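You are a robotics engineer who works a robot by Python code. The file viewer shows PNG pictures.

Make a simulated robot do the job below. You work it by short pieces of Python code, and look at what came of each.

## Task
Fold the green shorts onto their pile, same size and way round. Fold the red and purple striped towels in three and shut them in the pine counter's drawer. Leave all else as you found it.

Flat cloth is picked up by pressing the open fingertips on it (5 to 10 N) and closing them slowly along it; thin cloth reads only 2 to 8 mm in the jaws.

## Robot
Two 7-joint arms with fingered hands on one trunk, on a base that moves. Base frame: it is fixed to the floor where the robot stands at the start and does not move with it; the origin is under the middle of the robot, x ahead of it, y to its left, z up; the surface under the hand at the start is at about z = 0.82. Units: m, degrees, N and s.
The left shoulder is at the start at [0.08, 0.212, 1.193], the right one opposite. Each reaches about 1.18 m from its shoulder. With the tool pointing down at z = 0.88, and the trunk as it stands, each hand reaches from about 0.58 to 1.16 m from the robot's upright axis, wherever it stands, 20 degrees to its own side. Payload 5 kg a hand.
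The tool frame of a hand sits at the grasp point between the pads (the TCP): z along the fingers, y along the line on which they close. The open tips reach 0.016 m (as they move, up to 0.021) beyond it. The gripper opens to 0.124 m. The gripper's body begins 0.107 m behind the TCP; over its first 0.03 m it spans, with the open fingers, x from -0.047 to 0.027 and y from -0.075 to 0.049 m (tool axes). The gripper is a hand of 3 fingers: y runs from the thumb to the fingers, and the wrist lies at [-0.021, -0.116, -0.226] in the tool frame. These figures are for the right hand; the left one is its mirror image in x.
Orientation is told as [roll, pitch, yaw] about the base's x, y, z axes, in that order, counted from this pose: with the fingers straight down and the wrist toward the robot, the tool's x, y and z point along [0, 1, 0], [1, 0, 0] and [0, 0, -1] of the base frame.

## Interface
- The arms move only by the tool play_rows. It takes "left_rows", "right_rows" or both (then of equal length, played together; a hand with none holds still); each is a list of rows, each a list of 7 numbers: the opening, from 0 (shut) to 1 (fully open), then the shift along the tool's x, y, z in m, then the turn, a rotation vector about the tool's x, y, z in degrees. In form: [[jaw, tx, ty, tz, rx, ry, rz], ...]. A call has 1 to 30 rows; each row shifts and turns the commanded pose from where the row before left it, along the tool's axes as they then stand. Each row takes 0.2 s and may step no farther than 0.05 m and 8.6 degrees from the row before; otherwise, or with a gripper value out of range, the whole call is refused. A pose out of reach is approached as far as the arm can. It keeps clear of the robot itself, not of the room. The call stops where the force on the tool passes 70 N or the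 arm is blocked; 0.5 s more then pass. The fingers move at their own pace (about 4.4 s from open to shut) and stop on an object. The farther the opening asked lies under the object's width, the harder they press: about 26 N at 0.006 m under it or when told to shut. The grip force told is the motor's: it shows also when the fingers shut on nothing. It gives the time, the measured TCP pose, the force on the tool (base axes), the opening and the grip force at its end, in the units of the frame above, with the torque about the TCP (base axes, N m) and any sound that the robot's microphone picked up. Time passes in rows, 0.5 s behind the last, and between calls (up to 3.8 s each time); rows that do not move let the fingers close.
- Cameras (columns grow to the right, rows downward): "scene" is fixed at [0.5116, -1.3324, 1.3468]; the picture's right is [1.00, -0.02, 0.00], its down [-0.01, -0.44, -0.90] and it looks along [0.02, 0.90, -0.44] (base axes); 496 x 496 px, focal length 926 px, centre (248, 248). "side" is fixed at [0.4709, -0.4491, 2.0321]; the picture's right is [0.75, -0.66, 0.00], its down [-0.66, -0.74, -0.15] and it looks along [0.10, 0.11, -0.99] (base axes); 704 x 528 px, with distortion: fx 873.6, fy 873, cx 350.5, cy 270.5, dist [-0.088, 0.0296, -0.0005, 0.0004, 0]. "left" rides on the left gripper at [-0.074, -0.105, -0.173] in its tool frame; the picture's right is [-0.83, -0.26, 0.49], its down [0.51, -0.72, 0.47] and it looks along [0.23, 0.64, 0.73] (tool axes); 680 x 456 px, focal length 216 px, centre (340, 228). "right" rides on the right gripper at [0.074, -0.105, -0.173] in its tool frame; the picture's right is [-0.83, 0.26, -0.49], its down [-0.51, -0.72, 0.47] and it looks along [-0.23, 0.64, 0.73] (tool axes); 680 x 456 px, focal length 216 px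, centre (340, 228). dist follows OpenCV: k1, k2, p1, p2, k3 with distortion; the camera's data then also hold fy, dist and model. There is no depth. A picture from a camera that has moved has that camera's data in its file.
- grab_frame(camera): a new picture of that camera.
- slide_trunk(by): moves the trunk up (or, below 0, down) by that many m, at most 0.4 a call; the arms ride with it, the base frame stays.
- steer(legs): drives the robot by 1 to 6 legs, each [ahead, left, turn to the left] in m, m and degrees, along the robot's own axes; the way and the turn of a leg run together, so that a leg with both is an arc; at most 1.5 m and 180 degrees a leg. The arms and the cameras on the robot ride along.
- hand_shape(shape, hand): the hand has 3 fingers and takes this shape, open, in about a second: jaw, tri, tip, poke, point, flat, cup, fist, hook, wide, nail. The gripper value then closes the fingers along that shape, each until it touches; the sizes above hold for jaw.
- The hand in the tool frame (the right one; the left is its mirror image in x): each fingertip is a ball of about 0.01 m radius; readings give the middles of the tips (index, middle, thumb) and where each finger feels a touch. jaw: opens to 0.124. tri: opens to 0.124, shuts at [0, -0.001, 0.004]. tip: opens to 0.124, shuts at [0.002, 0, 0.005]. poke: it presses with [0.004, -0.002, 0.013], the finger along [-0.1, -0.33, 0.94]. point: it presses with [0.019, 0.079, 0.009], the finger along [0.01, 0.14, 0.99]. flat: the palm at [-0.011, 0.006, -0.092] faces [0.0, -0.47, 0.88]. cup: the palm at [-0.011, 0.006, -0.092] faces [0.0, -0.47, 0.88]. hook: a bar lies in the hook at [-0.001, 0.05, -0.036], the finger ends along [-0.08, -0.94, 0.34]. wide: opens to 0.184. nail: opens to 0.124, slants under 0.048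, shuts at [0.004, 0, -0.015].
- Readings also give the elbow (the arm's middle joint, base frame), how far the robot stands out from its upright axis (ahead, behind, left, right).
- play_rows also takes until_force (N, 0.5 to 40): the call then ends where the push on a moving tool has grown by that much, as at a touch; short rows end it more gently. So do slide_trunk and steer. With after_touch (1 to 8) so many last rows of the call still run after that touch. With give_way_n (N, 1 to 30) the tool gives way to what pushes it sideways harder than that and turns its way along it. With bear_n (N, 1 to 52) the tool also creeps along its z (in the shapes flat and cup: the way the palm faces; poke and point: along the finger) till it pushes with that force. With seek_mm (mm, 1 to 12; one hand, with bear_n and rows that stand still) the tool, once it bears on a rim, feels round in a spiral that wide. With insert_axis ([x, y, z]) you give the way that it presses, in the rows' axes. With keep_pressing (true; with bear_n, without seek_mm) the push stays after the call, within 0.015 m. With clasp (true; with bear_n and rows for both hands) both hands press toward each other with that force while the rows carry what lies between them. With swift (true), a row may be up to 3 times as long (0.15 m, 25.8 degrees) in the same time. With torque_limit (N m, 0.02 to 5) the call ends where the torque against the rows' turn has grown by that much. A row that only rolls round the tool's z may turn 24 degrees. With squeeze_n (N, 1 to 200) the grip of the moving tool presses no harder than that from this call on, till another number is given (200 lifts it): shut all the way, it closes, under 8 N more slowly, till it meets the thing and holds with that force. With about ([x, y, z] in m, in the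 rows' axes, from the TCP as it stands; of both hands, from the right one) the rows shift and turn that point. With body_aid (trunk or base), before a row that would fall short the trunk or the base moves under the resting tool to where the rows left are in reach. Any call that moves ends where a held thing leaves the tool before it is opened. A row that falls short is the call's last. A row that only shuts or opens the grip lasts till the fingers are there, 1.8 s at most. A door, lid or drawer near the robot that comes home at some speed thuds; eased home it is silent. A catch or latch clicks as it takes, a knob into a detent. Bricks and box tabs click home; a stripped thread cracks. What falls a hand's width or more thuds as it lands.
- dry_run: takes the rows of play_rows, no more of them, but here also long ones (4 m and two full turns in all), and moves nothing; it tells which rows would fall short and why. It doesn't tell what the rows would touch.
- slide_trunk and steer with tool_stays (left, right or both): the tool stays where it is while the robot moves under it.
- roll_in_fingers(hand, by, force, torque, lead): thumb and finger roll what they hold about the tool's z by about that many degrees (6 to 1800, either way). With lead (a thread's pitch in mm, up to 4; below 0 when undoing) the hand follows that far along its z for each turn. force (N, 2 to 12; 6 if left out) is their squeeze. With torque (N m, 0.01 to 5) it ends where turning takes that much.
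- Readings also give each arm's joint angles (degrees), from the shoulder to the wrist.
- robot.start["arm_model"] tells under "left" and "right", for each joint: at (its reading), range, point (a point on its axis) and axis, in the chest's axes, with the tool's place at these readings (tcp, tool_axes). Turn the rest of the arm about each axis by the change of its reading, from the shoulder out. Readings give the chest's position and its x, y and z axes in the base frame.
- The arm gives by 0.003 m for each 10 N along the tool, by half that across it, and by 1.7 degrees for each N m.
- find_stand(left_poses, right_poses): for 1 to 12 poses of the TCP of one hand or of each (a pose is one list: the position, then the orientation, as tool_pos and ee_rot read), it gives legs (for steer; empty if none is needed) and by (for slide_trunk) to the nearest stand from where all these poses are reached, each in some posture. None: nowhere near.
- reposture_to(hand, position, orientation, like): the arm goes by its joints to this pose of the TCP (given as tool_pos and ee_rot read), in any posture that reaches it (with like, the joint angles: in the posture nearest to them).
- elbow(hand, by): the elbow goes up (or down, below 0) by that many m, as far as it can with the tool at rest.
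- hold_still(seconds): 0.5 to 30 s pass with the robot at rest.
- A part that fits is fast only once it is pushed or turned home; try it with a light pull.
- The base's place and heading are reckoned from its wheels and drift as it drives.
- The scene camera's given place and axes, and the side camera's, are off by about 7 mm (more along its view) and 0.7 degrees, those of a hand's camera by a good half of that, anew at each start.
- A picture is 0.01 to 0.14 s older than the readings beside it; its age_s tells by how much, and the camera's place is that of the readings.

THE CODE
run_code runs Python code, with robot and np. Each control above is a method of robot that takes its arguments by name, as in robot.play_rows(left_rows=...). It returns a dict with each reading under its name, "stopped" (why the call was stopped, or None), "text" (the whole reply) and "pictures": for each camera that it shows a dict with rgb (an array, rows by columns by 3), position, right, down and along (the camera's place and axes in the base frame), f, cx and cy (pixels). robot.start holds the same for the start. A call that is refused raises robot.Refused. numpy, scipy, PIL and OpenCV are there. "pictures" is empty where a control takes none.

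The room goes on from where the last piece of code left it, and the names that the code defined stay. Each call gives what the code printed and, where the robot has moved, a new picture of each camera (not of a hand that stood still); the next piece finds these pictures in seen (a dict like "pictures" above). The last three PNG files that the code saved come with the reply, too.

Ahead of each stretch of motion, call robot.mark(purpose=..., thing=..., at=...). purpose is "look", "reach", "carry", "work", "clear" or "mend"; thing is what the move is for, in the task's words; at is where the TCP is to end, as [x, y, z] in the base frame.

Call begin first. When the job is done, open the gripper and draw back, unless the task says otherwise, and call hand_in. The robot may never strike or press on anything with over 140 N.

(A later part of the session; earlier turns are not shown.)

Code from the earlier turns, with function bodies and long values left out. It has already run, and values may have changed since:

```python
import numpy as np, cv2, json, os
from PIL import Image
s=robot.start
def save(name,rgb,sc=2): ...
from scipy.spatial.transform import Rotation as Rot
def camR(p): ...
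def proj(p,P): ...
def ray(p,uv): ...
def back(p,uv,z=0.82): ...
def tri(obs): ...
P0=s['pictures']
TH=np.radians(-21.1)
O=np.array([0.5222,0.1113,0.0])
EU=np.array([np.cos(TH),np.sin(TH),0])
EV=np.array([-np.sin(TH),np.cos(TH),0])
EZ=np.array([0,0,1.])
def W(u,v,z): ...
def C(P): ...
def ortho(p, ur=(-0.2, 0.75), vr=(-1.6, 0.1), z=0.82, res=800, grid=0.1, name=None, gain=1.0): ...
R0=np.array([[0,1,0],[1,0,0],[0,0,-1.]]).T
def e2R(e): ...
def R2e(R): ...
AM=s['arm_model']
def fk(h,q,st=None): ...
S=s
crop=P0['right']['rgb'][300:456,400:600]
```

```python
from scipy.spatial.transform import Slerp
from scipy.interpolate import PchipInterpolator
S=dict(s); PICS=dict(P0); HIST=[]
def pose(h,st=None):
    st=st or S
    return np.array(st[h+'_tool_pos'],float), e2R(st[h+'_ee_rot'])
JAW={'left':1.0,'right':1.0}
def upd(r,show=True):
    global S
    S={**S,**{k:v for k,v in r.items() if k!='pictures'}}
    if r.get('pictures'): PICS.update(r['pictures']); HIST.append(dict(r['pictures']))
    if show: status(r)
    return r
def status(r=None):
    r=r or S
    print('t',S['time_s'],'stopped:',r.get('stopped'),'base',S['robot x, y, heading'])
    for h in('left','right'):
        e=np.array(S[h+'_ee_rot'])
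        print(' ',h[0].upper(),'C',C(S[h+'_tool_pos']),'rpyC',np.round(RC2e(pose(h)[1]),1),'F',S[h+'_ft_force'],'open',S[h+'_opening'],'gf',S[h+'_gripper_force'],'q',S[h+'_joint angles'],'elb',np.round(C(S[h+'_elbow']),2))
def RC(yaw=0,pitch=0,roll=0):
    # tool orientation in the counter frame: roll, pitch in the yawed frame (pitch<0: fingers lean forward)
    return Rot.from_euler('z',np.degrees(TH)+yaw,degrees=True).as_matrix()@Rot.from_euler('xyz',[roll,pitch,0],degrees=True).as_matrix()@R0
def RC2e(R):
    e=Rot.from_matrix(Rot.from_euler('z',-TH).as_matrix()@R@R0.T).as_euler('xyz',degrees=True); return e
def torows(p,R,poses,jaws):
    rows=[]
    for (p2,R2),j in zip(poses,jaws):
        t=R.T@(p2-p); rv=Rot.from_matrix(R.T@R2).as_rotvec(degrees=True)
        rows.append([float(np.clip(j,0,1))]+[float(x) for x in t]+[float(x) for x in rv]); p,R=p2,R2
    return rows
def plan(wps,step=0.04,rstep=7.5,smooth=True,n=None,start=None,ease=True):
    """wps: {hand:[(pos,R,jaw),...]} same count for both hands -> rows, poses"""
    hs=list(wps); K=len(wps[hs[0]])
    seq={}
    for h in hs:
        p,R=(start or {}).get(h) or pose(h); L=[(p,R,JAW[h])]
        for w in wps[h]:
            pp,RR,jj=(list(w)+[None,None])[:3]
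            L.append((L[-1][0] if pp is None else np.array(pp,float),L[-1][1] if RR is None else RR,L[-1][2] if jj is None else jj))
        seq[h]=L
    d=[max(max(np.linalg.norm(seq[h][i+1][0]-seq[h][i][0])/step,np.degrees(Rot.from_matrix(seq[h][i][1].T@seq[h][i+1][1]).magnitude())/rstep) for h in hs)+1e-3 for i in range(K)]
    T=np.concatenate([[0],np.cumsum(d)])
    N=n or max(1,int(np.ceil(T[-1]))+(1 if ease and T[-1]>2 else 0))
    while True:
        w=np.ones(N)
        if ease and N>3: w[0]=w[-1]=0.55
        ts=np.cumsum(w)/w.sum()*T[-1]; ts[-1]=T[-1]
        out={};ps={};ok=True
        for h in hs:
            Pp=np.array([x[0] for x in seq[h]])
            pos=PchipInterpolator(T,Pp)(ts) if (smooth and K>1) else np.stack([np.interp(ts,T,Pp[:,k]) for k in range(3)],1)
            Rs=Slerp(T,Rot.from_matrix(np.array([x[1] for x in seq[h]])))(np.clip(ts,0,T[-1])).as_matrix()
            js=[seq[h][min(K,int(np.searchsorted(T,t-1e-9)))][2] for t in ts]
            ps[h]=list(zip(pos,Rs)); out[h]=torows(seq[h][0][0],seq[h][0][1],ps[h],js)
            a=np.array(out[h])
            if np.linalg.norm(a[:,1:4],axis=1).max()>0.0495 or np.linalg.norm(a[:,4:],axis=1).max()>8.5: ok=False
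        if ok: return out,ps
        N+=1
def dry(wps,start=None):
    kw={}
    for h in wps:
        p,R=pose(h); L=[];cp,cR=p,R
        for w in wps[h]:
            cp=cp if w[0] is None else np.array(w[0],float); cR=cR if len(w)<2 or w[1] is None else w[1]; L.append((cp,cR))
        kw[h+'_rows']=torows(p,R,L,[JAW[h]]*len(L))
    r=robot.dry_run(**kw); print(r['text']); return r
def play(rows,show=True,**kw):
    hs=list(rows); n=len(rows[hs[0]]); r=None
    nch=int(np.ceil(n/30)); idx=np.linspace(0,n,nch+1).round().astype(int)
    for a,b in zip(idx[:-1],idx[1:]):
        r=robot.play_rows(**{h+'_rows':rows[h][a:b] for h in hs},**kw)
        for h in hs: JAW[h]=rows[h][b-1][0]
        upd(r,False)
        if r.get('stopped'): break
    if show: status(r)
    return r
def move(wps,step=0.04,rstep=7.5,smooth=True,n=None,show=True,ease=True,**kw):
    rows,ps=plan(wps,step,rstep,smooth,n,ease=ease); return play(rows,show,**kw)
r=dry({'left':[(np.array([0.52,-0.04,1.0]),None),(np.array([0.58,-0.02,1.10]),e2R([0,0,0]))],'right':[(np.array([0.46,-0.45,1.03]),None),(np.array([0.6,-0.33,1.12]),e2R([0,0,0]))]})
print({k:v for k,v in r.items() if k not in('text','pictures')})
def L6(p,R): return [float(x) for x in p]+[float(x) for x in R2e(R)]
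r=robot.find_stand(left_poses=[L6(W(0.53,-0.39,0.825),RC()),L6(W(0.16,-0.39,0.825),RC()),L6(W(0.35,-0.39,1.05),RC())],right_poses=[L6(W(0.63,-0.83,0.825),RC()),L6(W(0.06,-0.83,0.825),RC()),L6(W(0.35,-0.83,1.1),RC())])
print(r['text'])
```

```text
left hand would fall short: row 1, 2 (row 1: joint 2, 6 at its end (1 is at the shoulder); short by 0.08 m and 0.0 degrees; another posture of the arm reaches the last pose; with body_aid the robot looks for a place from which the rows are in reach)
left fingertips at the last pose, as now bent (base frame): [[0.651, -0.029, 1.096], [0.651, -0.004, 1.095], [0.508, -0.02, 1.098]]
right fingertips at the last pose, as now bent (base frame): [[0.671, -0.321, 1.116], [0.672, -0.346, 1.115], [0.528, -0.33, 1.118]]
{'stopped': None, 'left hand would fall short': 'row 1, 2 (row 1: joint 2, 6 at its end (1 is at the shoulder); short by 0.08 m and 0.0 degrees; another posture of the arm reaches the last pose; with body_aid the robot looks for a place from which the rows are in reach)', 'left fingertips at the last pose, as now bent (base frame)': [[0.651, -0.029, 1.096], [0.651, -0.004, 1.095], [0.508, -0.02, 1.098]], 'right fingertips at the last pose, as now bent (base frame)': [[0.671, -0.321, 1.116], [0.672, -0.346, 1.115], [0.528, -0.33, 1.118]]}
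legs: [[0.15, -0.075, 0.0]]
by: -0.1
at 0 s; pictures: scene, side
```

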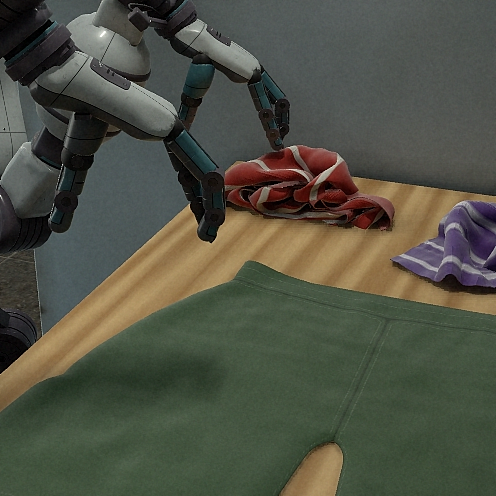

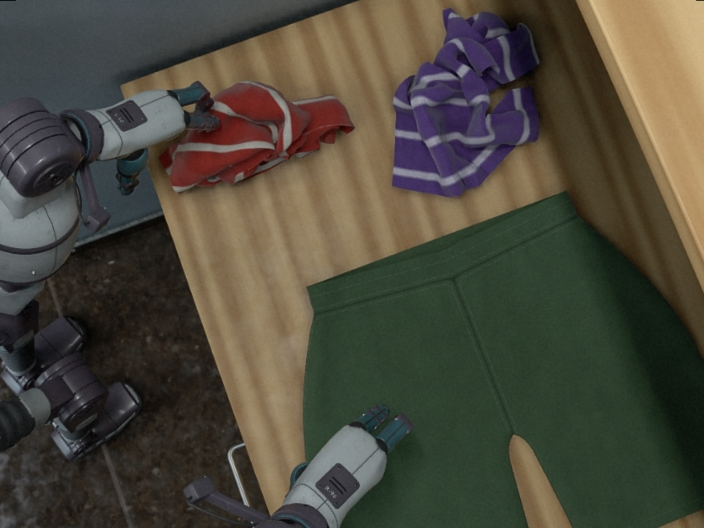

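```python
LIM=np.array(AM['left']['range'])
def rod(a,th):
    K=np.array([[0,-a[2],a[1]],[a[2],0,-a[0]],[-a[1],a[0],0]]); return np.eye(3)+np.sin(th)*K+(1-np.cos(th))*K@K
_M={h:(np.array(AM[h]['axis'])/np.linalg.norm(AM[h]['axis'],axis=1)[:,None],np.array(AM[h]['point']),np.array(AM[h]['at']),np.array(AM[h]['tcp']),Rot.from_matrix(np.array(AM[h]['tool_axes']).T).as_matrix()) for h in AM}
def fk(h,q,st=None):
    st=st or S
    A,Pp,at,tcp,Rt=_M[h]; Rr=np.array(st['chest axes']).T; t=np.array(st['chest position'],float); pts=[];axs=[]
    for i in range(7):
        pts.append(Rr@Pp[i]+t); axs.append(Rr@A[i]); Ri=rod(A[i],np.radians(q[i]-at[i])); t=Rr@(Pp[i]-Ri@Pp[i])+t; Rr=Rr@Ri
    return Rr@tcp+t,Rr@Rt,np.array(pts),np.array(axs)
def ik(h,p,R,q0,st=None,it=80,null=0.0):
    q=np.array(q0,float); mid=LIM.mean(1); half=(LIM[:,1]-LIM[:,0])/2
    for k in range(it):
        pp,RR,pts,axs=fk(h,q,st)
        e=np.concatenate([p-pp,0.3*Rot.from_matrix(R@RR.T).as_rotvec()])
        if np.linalg.norm(e)<3e-4 and (null==0 or k>it*0.7): break
        J=np.vstack([np.cross(axs,pp-pts).T,0.3*axs.T])
        Ji=J.T@np.linalg.inv(J@J.T+1e-4*np.eye(6)); dq=Ji@e
        if null and k<it*0.7:
            x=(q-mid)/half; dq+=(np.eye(7)-Ji@J)@(-null*x**7)
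        m=np.abs(dq).max()
        if m>0.25: dq*=0.25/m
        q=np.clip(q+np.degrees(dq),LIM[:,0],LIM[:,1])
    return q,np.linalg.norm(e)
def margin(q): return np.minimum(q-LIM[:,0],LIM[:,1]-q).min()
def stand(u,v,yaw=0,st=None):
    st=st or S; bx,by,bh=st['robot x, y, heading']
    Rz=Rot.from_euler('z',np.degrees(TH)+yaw-bh,degrees=True).as_matrix()
    return {'chest axes':(Rz@np.array(st['chest axes']).T).T,'chest position':Rz@(np.array(st['chest position'])-[bx,by,0])+W(u,v,0)}
rng=np.random.default_rng(0)
def sols(h,p,R,st=None,n=14):
    out=[]
    for i in range(n):
        q0=np.array([rng.uniform(-20,100),rng.uniform(0,130),rng.uniform(-90,90),rng.uniform(40,130),rng.uniform(-90,90),rng.uniform(-80,80),rng.uniform(-100,100)])
        q,e=ik(h,p,R,q0,st)
        if e<1e-3: out.append((q,fk(h,q,st)[2][3]))
    return sorted(out,key=lambda x:x[1][2])
st=stand(-0.48,-0.62)
for (u,v,z) in [(0.06,-0.39,0.825),(0.3,-0.39,0.825),(0.6,-0.39,0.825),(0.2,-0.45,1.25)]:
    print(u,v,z)
    for q,e in sols('left',W(u,v,z),RC(),st): print('  ',q.round(0),C(e).round(2),round(margin(q)))
```

```text
0.06 -0.39 0.825
   [  32.   -0.    6.  142.    3. -107.   -4.] [-0.34 -0.4   0.72] 2
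   [  32.    3.    5.  142.    5. -106.   -1.] [-0.35 -0.38  0.72] 2
   [  32.   23.   -4.  142. -164.  103. -159.] [-0.35 -0.22  0.75] 0
   [  37.  -23.   18.  142.  -10. -105.  -30.] [-0.31 -0.58  0.76] 0
   [ 46.  57. -31. 142.  29. -87.  56.] [-0.29 -0.01  0.94] 2
   [  57.   64.  -44.  142. -149.   83. -116.] [-0.27  0.01  1.  ] 2
   [-36. 119.  37. 142.  29. -62. 101.] [-0.16  0.    1.27] 2
   [-30. 123.  31. 142.  28. -59. 106.] [-0.14 -0.01  1.3 ] 2
   [ -26.  128.   24.  142. -154.   57.  -68.] [-0.12 -0.04  1.34] 2
0.3 -0.39 0.825
   [ 56.  11.  -4. 108.  10. -95.   7.] [-0.16 -0.32  0.78] 20
   [ 57. -12.  14. 108.  -9. -95. -17.] [-0.15 -0.49  0.79] 11
   [ 58. -14.  16. 108. -11. -95. -19.] [-0.15 -0.51  0.8 ] 9
   [ 58.  24. -16. 108.  20. -91.  22.] [-0.16 -0.22  0.82] 24
   [  60.   29.  -21.  108. -156.   89. -153.] [-0.16 -0.18  0.84] 8
   [  65.   38.  -32.  108. -150.   84. -144.] [-0.15 -0.13  0.89] 14
   [ 67.  40. -35. 108.  32. -83.  39.] [-0.15 -0.11  0.91] 32
   [ 79.  49. -53. 108.  38. -76.  49.] [-0.13 -0.06  0.98] 36
   [  84.   51.  -60.  108. -140.   73. -128.] [-0.12 -0.05  1.01] 24
   [103.  54. -86. 108.  45. -64.  63.] [-0.1  -0.04  1.1 ] 36
   [-35. 139.  37. 108.  49. -39.  92.] [-0.04 -0.11  1.33] 8
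0.6 -0.39 0.825
   [ 94.   7. -16.  38.  15. -63.   4.] [ 0.04 -0.35  1.01] 30
   [ 96.  13. -36.  38.  31. -60.  11.] [ 0.04 -0.32  1.03] 36
   [ 97.  14. -39.  38.  34. -59.  12.] [ 0.05 -0.31  1.03] 36
   [105.  19. -69.  38.  57. -52.  21.] [ 0.05 -0.28  1.08] 36
   [107.  20. -75.  38.  61. -51.  22.] [ 0.05 -0.27  1.09] 36
   [110.  20. -86.  38.  69. -48.  24.] [ 0.06 -0.27  1.11] 36
   [111. -16.  88.  38. -67. -49. -30.] [ 0.07 -0.5   1.11] 7
0.2 -0.45 1.25
   [ 115.   40.  -44.  115.   66. -115.   56.] [-0.02 -0.11  1.18] 0
   [ 115.   40.  -44.  115.   66. -115.   56.] [-0.02 -0.11  1.18] 0
   [ 115.   40.  -44.  115.   66. -115.   56.] [-0.02 -0.11  1.18] 0
   [ 115.   40.  -44.  115.   66. -115.   56.] [-0.02 -0.11  1.18] 0
   [ 115.   40.  -44.  115.   66. -115.   56.] [-0.02 -0.11  1.18] 0
   [ 116.   41.  -45.  115.   67. -114.   56.] [-0.02 -0.11  1.19] 1
   [ 117.   42.  -46.  115.   67. -113.   56.] [-0.02 -0.1   1.19] 2
   [ 117.   42.  -47.  115.   68. -113.   57.] [-0.02 -0.1   1.2 ] 2
   [ 14. 147.  32. 115. 109. -48.  58.] [-0.25 -0.16  1.58] 0
   [ 14. 147.  32. 115. 109. -48.  58.] [-0.25 -0.16  1.58] 0
at 0 s; pictures: none, as the robot has not moved
```

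```python
robot.mark(purpose='reach',thing='green shorts',at=[float(x) for x in W(0.02,-0.64,1.0)])
r=upd(robot.slide_trunk(by=0.08)); print(r['text'])
def leg_to(u,v,yaw=0):
    bx,by,bh=S['robot x, y, heading']; T=W(u,v,0); th=np.radians(np.degrees(TH)+yaw-bh); h=np.radians(bh)
    d=np.array([[np.cos(h),np.sin(h)],[-np.sin(h),np.cos(h)]])@(T[:2]-[bx,by])
    if abs(th)>1e-3:
        V=np.array([[np.sin(th),-(1-np.cos(th))],[1-np.cos(th),np.sin(th)]])/th; d=np.linalg.solve(V,d)
    return [float(d[0]),float(d[1]),float(np.degrees(th))]
print(leg_to(-0.47,-0.60))
```

```text
t 1.5 stopped: None base [-0.0028, -0.0042, -0.1]
  L C [ 0.041  -0.1511  0.9879] rpyC [-0.3  0.5 21. ] F [0.2, -0.3, 0.1] open 0.1237 gf 0.1 q [30.1, -23.5, -28.6, 136.7, -35.7, -112.6, 1.0] elb [-0.32 -0.24  0.85]
  R C [ 0.1178 -0.5991  1.0579] rpyC [ 0.5  0.3 20.9] F [0.0, -0.1, -0.2] open 0.1237 gf 0.1 q [38.5, 137.7, -47.9, 140.0, 53.0, -9.9, 67.9] elb [-0.25 -0.81  1.61]
time_s: 1.5
left_tool_pos: [0.5061, -0.0444, 0.9879]
left_ee_rot: [-0.3, 0.5, -0.1]
left_ft_force: [0.2, -0.3, 0.1]
left_moment: [0.04, 0.04, 0.01]
left_opening: 0.1237
left_gripper_force: 0.1
left_shape: jaw
left_fingertips: [[-0.0091, 0.0707, 0.0044], [0.0164, 0.071, 0.0048], [-0.0004, -0.0723, 0.0016]]
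left_joint angles: [30.1, -23.5, -28.6, 136.7, -35.7, -112.6, 1.0]
left_elbow: [0.1409, 0.005, 0.8501]
right_tool_pos: [0.4164, -0.49, 1.0579]
right_ee_rot: [0.5, 0.3, -0.2]
right_ft_force: [0.0, -0.1, -0.2]
right_moment: [0.03, -0.03, 0.01]
right_opening: 0.1237
right_gripper_force: 0.1
right_shape: jaw
right_fingertips: [[0.0094, 0.0704, 0.0038], [-0.0163, 0.0725, 0.0049], [0.0, -0.0717, 0.0018]]
right_joint angles: [38.5, 137.7, -47.9, 140.0, 53.0, -9.9, 67.9]
right_elbow: [0.001, -0.5538, 1.6069]
trunk travel left (down, up): [-0.468, 0.095]
robot x, y, heading: [-0.0028, -0.0042, -0.1]
stands out: [0.6, 0.26, 0.3, 0.65]
chest position: [0.0447, -0.0006, 1.2845]
chest axes: [[0.9146, 0.0003, -0.4043], [0.0, 1.0, 0.0006], [0.4043, -0.0005, 0.9146]]
[-0.07710731664399441, -0.29585196267459096, -21.0]
at 2 s; pictures: scene, right, left, side
```

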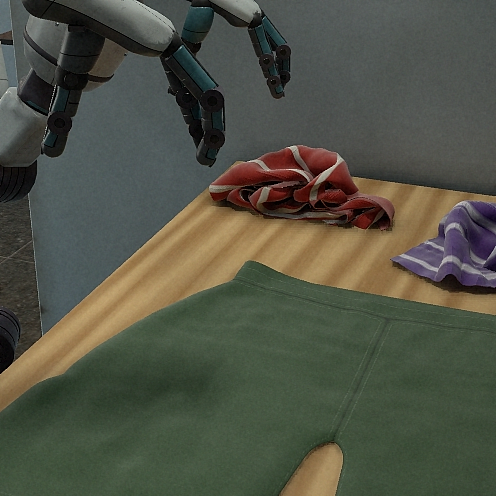

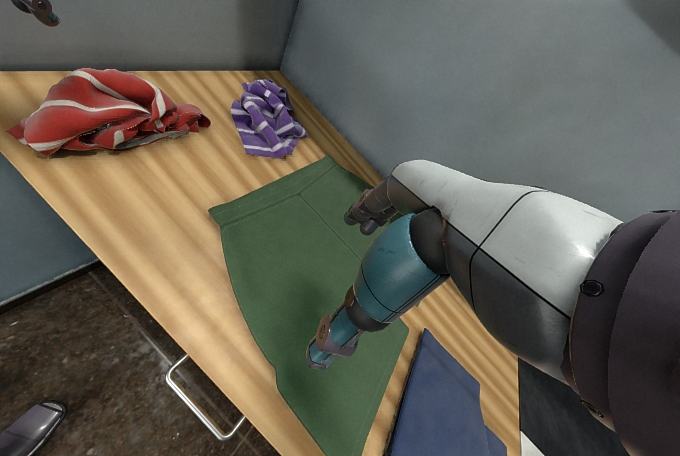

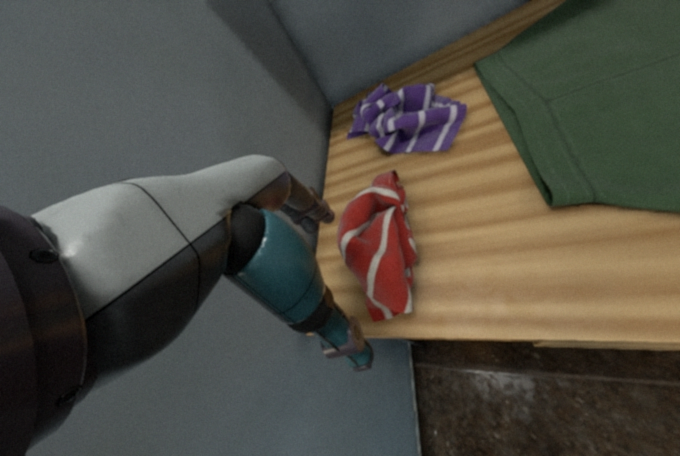

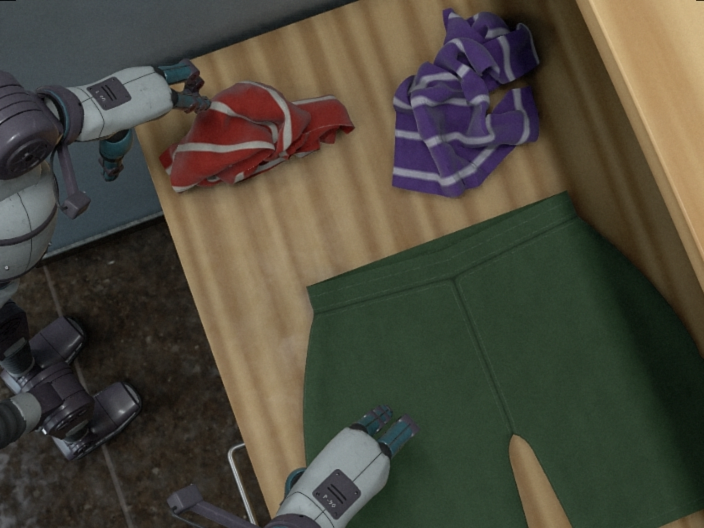

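```python
for n,a,b in [('white',(558,438),(521,430)),('pilecorner',(453,324),(425,329)),('pilecorner2',(515,385),(479,382))]:
    X,e=tri([(P0['right'],a),(PICS['right'],b)]); print(n,C(X),e)
for z in (0,0.4,0.82): print(C(back(P0['right'],(558,438),z)),C(back(PICS['right'],(521,430),z)))
ortho(PICS['right'],name='o_right.png')
def crop(p,box,sc,name,gain=1.0):
    im=(p['rgb'] if isinstance(p,dict) else p)[box[1]:box[3],box[0]:box[2]]
    if gain!=1: im=np.clip(255*(im/255.)**(1/gain),0,255).astype(np.uint8)
    im=cv2.resize(im,None,fx=sc,fy=sc,interpolation=cv2.INTER_CUBIC)
    stp=10 if (box[2]-box[0])<=150 else (20 if (box[2]-box[0])<=350 else 50)
    for x in range(int(np.ceil(box[0]/stp)*stp),box[2],stp):
        X=int((x-box[0]+0.5)*sc); cv2.line(im,(X,0),(X,8),(255,255,0),1); cv2.putText(im,str(x),(X-10,20),0,0.4,(255,255,0),1)
    for y in range(int(np.ceil(box[1]/stp)*stp),box[3],stp):
        Y=int((y-box[1]+0.5)*sc); cv2.line(im,(0,Y),(8,Y),(255,255,0),1); cv2.putText(im,str(y),(10,Y+4),0,0.4,(255,255,0),1)
    if name: Image.fromarray(im).save(name)
    return im
crop(PICS['right'],(380,300,680,456),4,'c1.png',1.6);
```

```text
white [-0.0059 -0.5677  1.1521] [np.float64(3.242494169813509e-15), np.float64(3.1012094298395507e-15)]
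pilecorner [-0.0059 -0.5677  1.1521] [np.float64(1.312316000271649e-15), np.float64(1.231222642400644e-15)]
pilecorner2 [-0.0059 -0.5677  1.1521] [np.float64(1.7251538549131625e-15), np.float64(1.8349597526393513e-15)]
[ 1.2041 -2.8207  0.    ] [ 0.9906 -2.4143  0.    ]
[ 0.784  -2.0385  0.4   ] [ 0.6446 -1.7732  0.4   ]
[ 0.3429 -1.2172  0.82  ] [ 0.2813 -1.1     0.82  ]
at 2 s; pictures: o_right.png, c1.png
```

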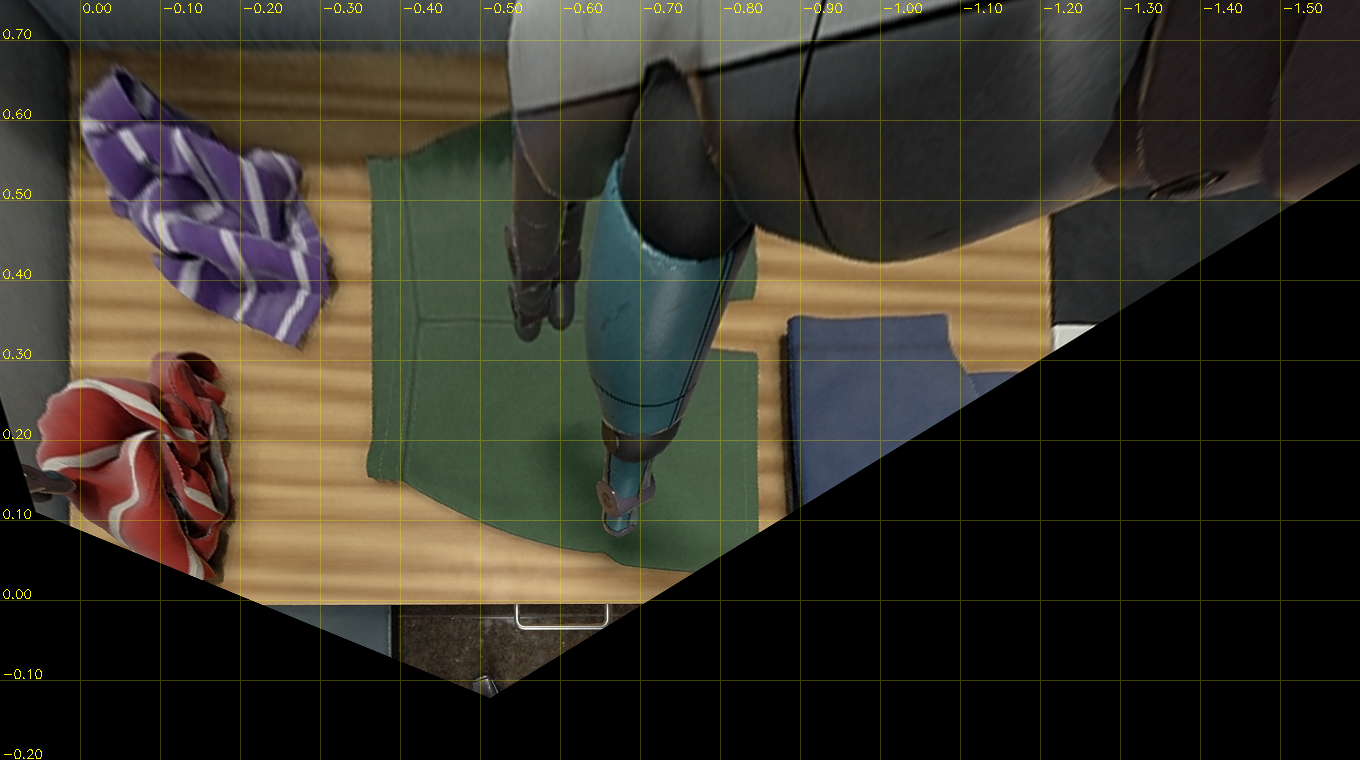

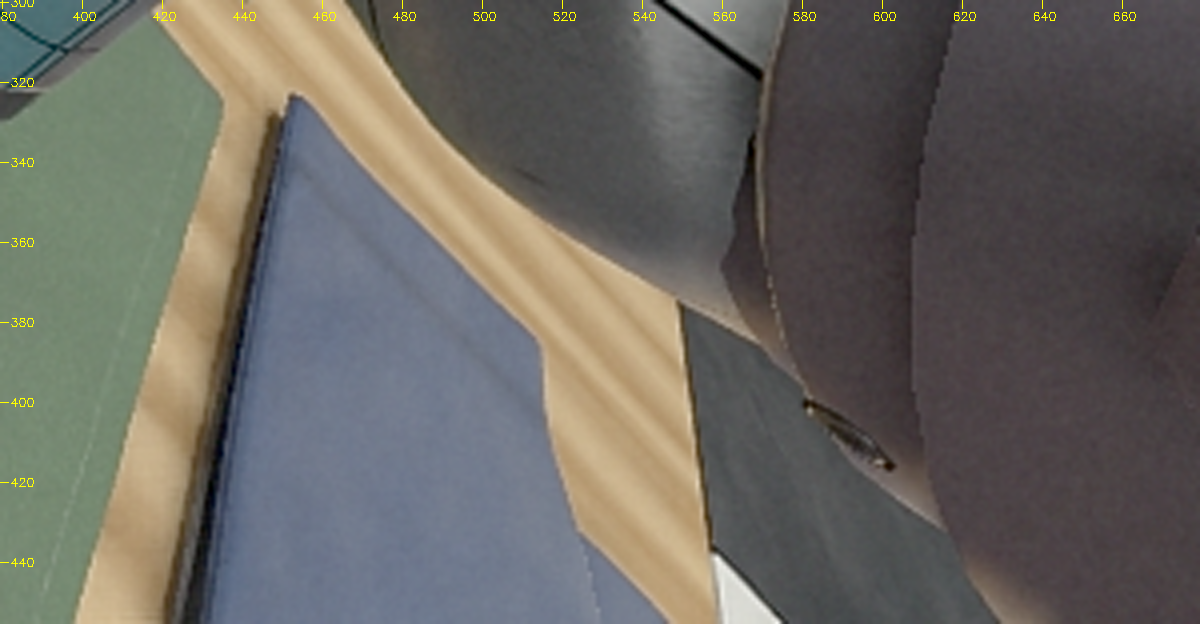

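```python
def snap(*cams):
    out={}
    for c in (cams or ('side','scene','left','right')):
        r=robot.grab_frame(camera=c); out[c]=r['pictures'][c]; PICS[c]=out[c]
    return out
P1=snap()
print(P1['right']['position'])
for n,a,b in [('white',(558,438),(521,430)),('pilecorner',(453,324),(425,329)),('pilecorner2',(515,385),(479,382))]:
    X,e=tri([(P0['right'],a),(P1['right'],b)]); print(n,C(X),e)
for z in (0,0.4,0.82): print(C(back(P0['right'],(558,438),z)),C(back(P1['right'],(521,430),z)))
ortho(P1['right'],name='o_right.png')
crop(P1['right'],(380,300,680,456),4,'c1.png',1.6);
```

```text
[ 0.3132 -0.4168  1.2314]
white [ 0.3709 -1.2668  0.7944] [np.float64(0.0011799176895548132), np.float64(0.0011799176895547472)]
pilecorner [ 0.3404 -0.8786  0.8288] [np.float64(3.494205814734728e-05), np.float64(3.4942058147251586e-05)]
pilecorner2 [ 0.3387 -1.0518  0.8402] [np.float64(0.0013153229938215392), np.float64(0.0013153229938213874)]
[ 1.2041 -2.8207  0.    ] [ 1.0568 -2.5356  0.    ]
[ 0.784  -2.0385  0.4   ] [ 0.7119 -1.8964  0.4   ]
[ 0.3429 -1.2172  0.82  ] [ 0.3498 -1.2253  0.82  ]
at 2 s; pictures: o_right.png, c1.png
```

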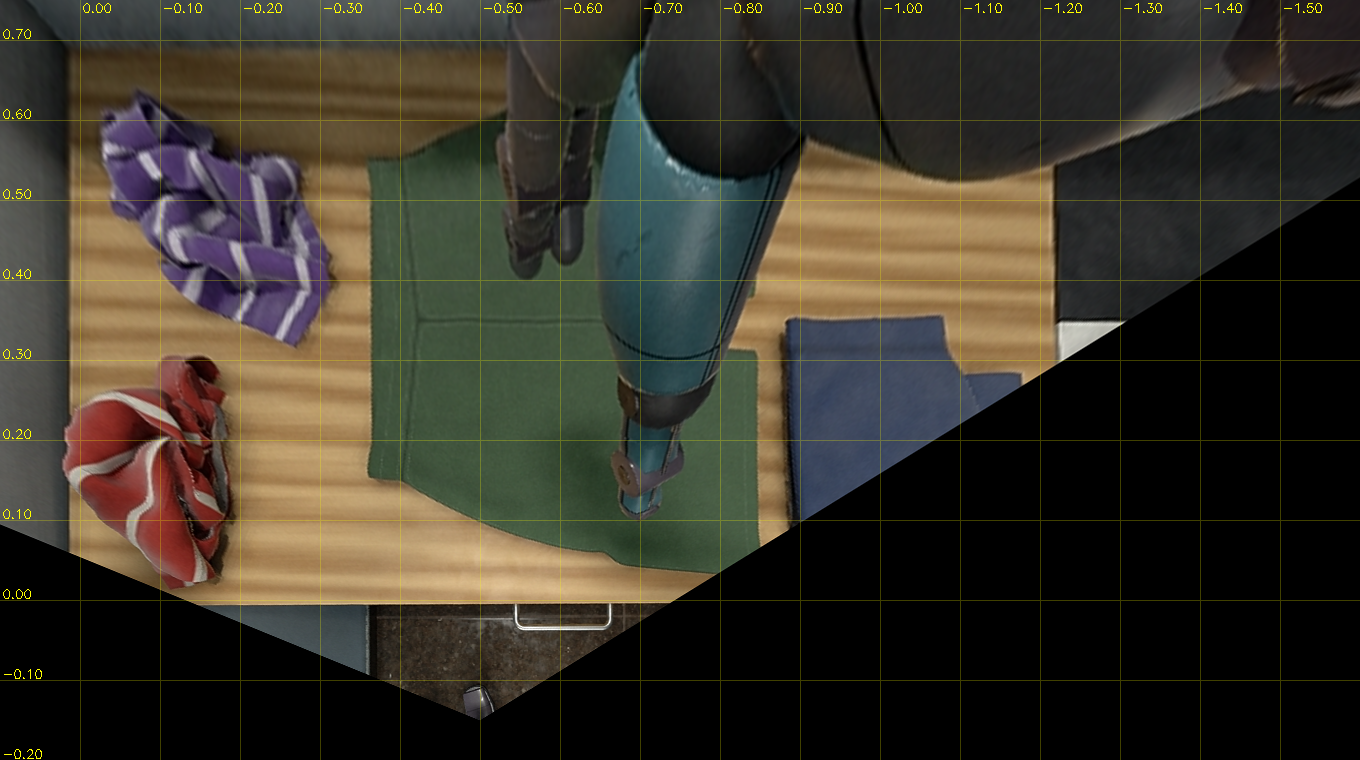

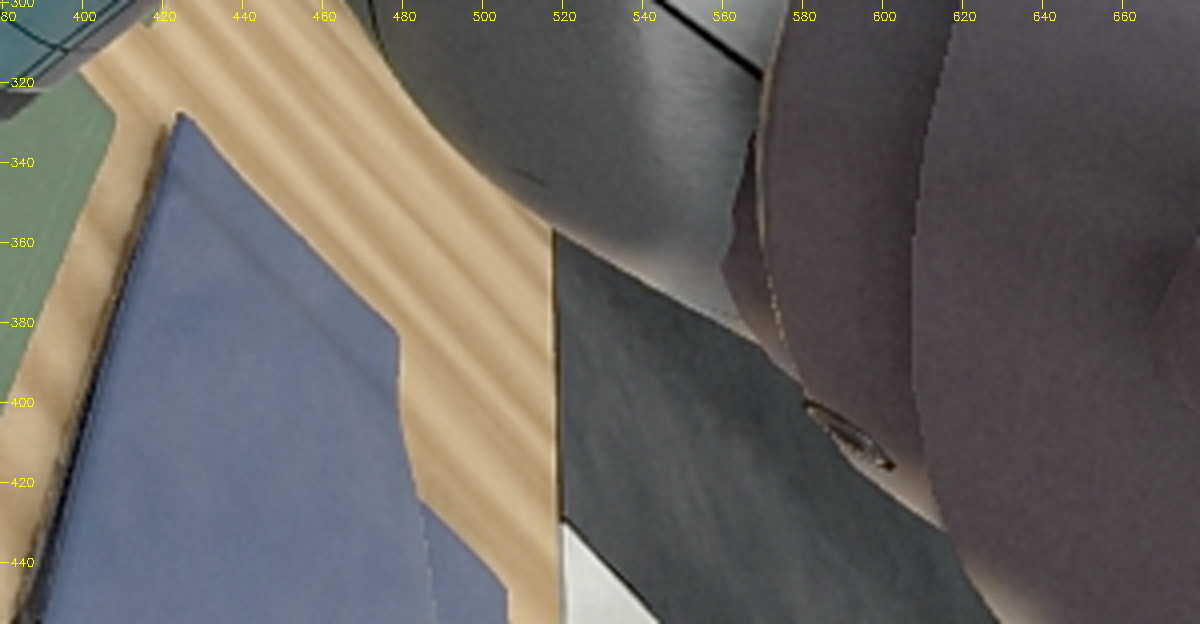

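```python
robot.mark(purpose='reach',thing='green shorts',at=[float(x) for x in W(0.04,-0.72,0.99)])
r=upd(robot.steer(legs=[leg_to(-0.47,-0.68)])); print(C(S['robot x, y, heading'][:2]+[0]))
P2=snap()
ortho(P2['right'],name='o_right.png',z=0.83);ortho(P2['left'],name='o_left.png',z=0.83);
```

```text
t 5.5 stopped: None base [-0.1587, -0.3503, -20.3]
  L C [ 0.0362 -0.7096  0.9892] rpyC [-0.4  0.3  0.6] F [0.2, 0.1, 0.3] open 0.1237 gf 0.1 q [30.2, -23.5, -28.6, 136.7, -35.7, -112.7, 1.0] elb [-0.33 -0.67  0.85]
  R C [-0.049  -1.1561  1.0593] rpyC [0.4 0.1 0.5] F [-0.2, -0.2, -0.5] open 0.1237 gf 0.0 q [38.7, 137.7, -48.0, 140.1, 52.9, -9.9, 68.0] elb [-0.46 -1.23  1.61]
[-0.4691 -0.6758  0.    ]
at 6 s; pictures: scene, right, left, side, o_right.png, o_left.png
```

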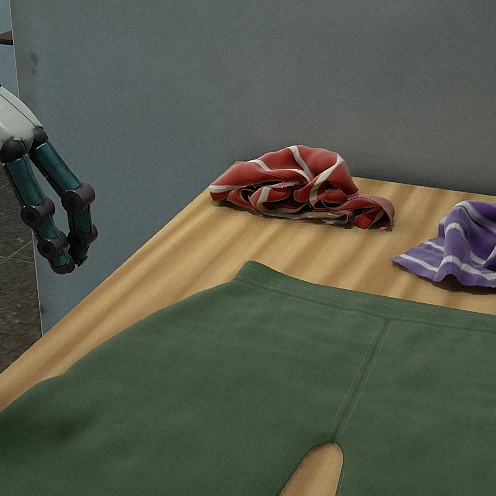

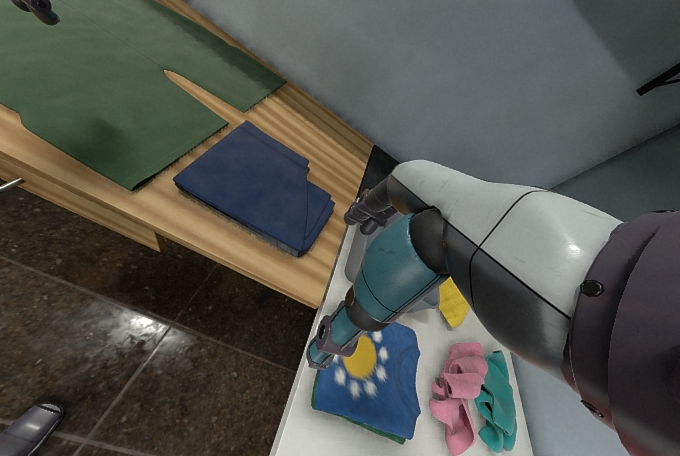

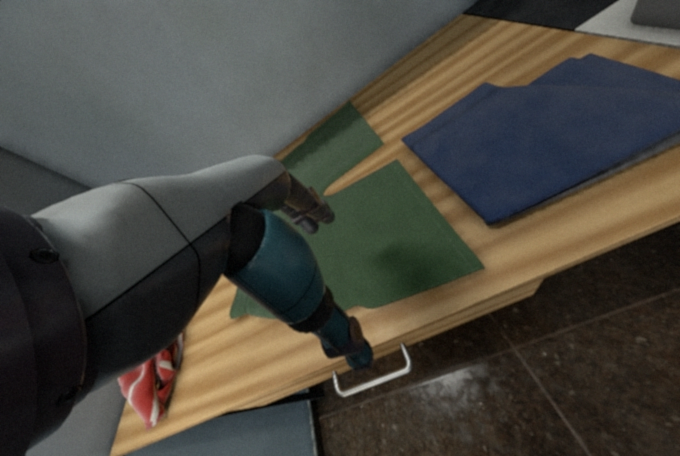

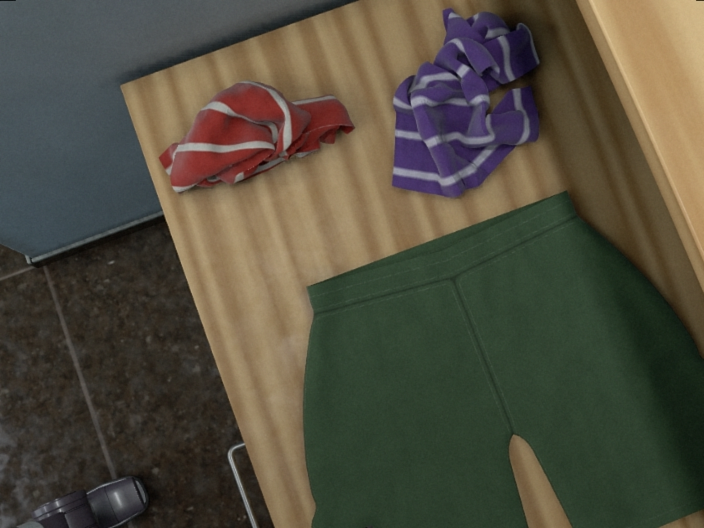

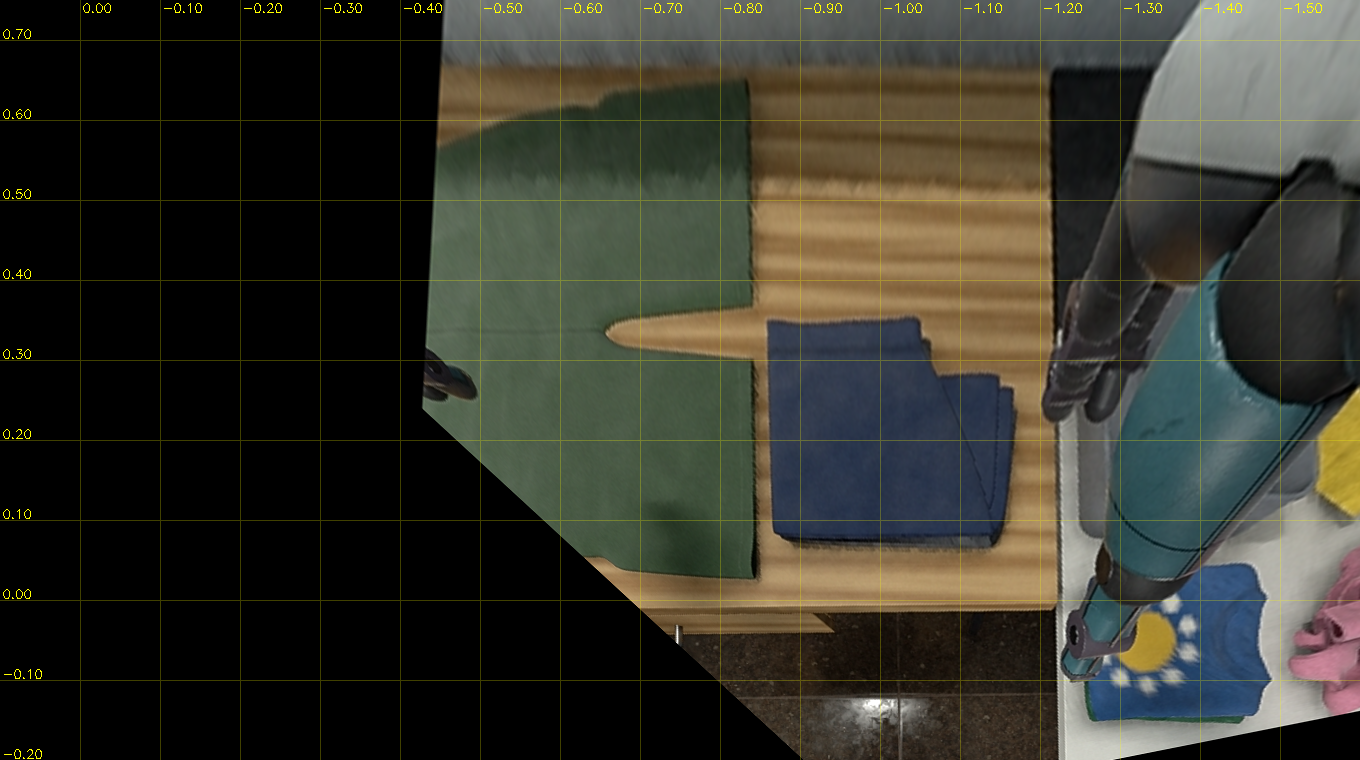

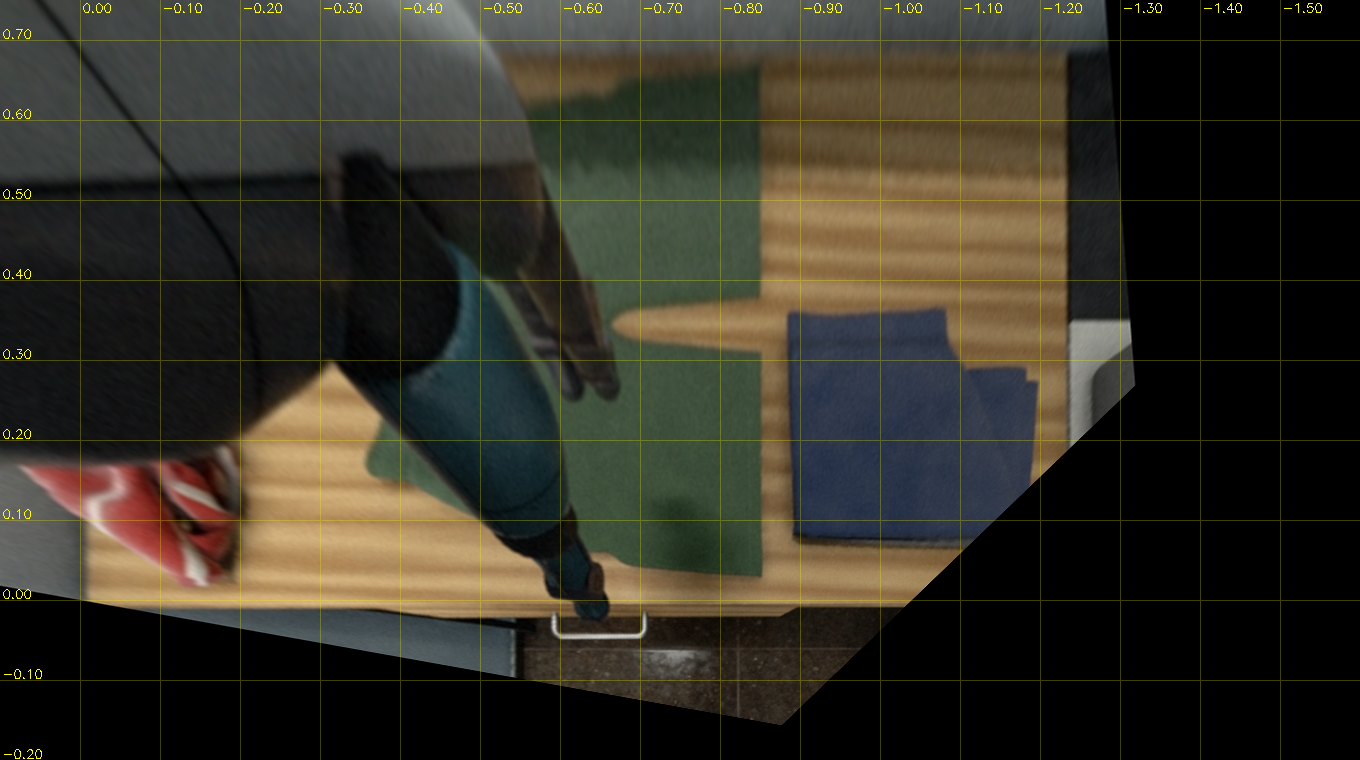

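```python
crop(P2['right'],(150,100,370,280),6,'c1.png',1.8);
crop(P2['left'],(380,20,680,250),4,'c2.png',1.8);
crop(P2['right'],(0,0,680,456),2,'c3.png',1.2);
```

```text
at 6 s; pictures: c1.png, c2.png, c3.png
```

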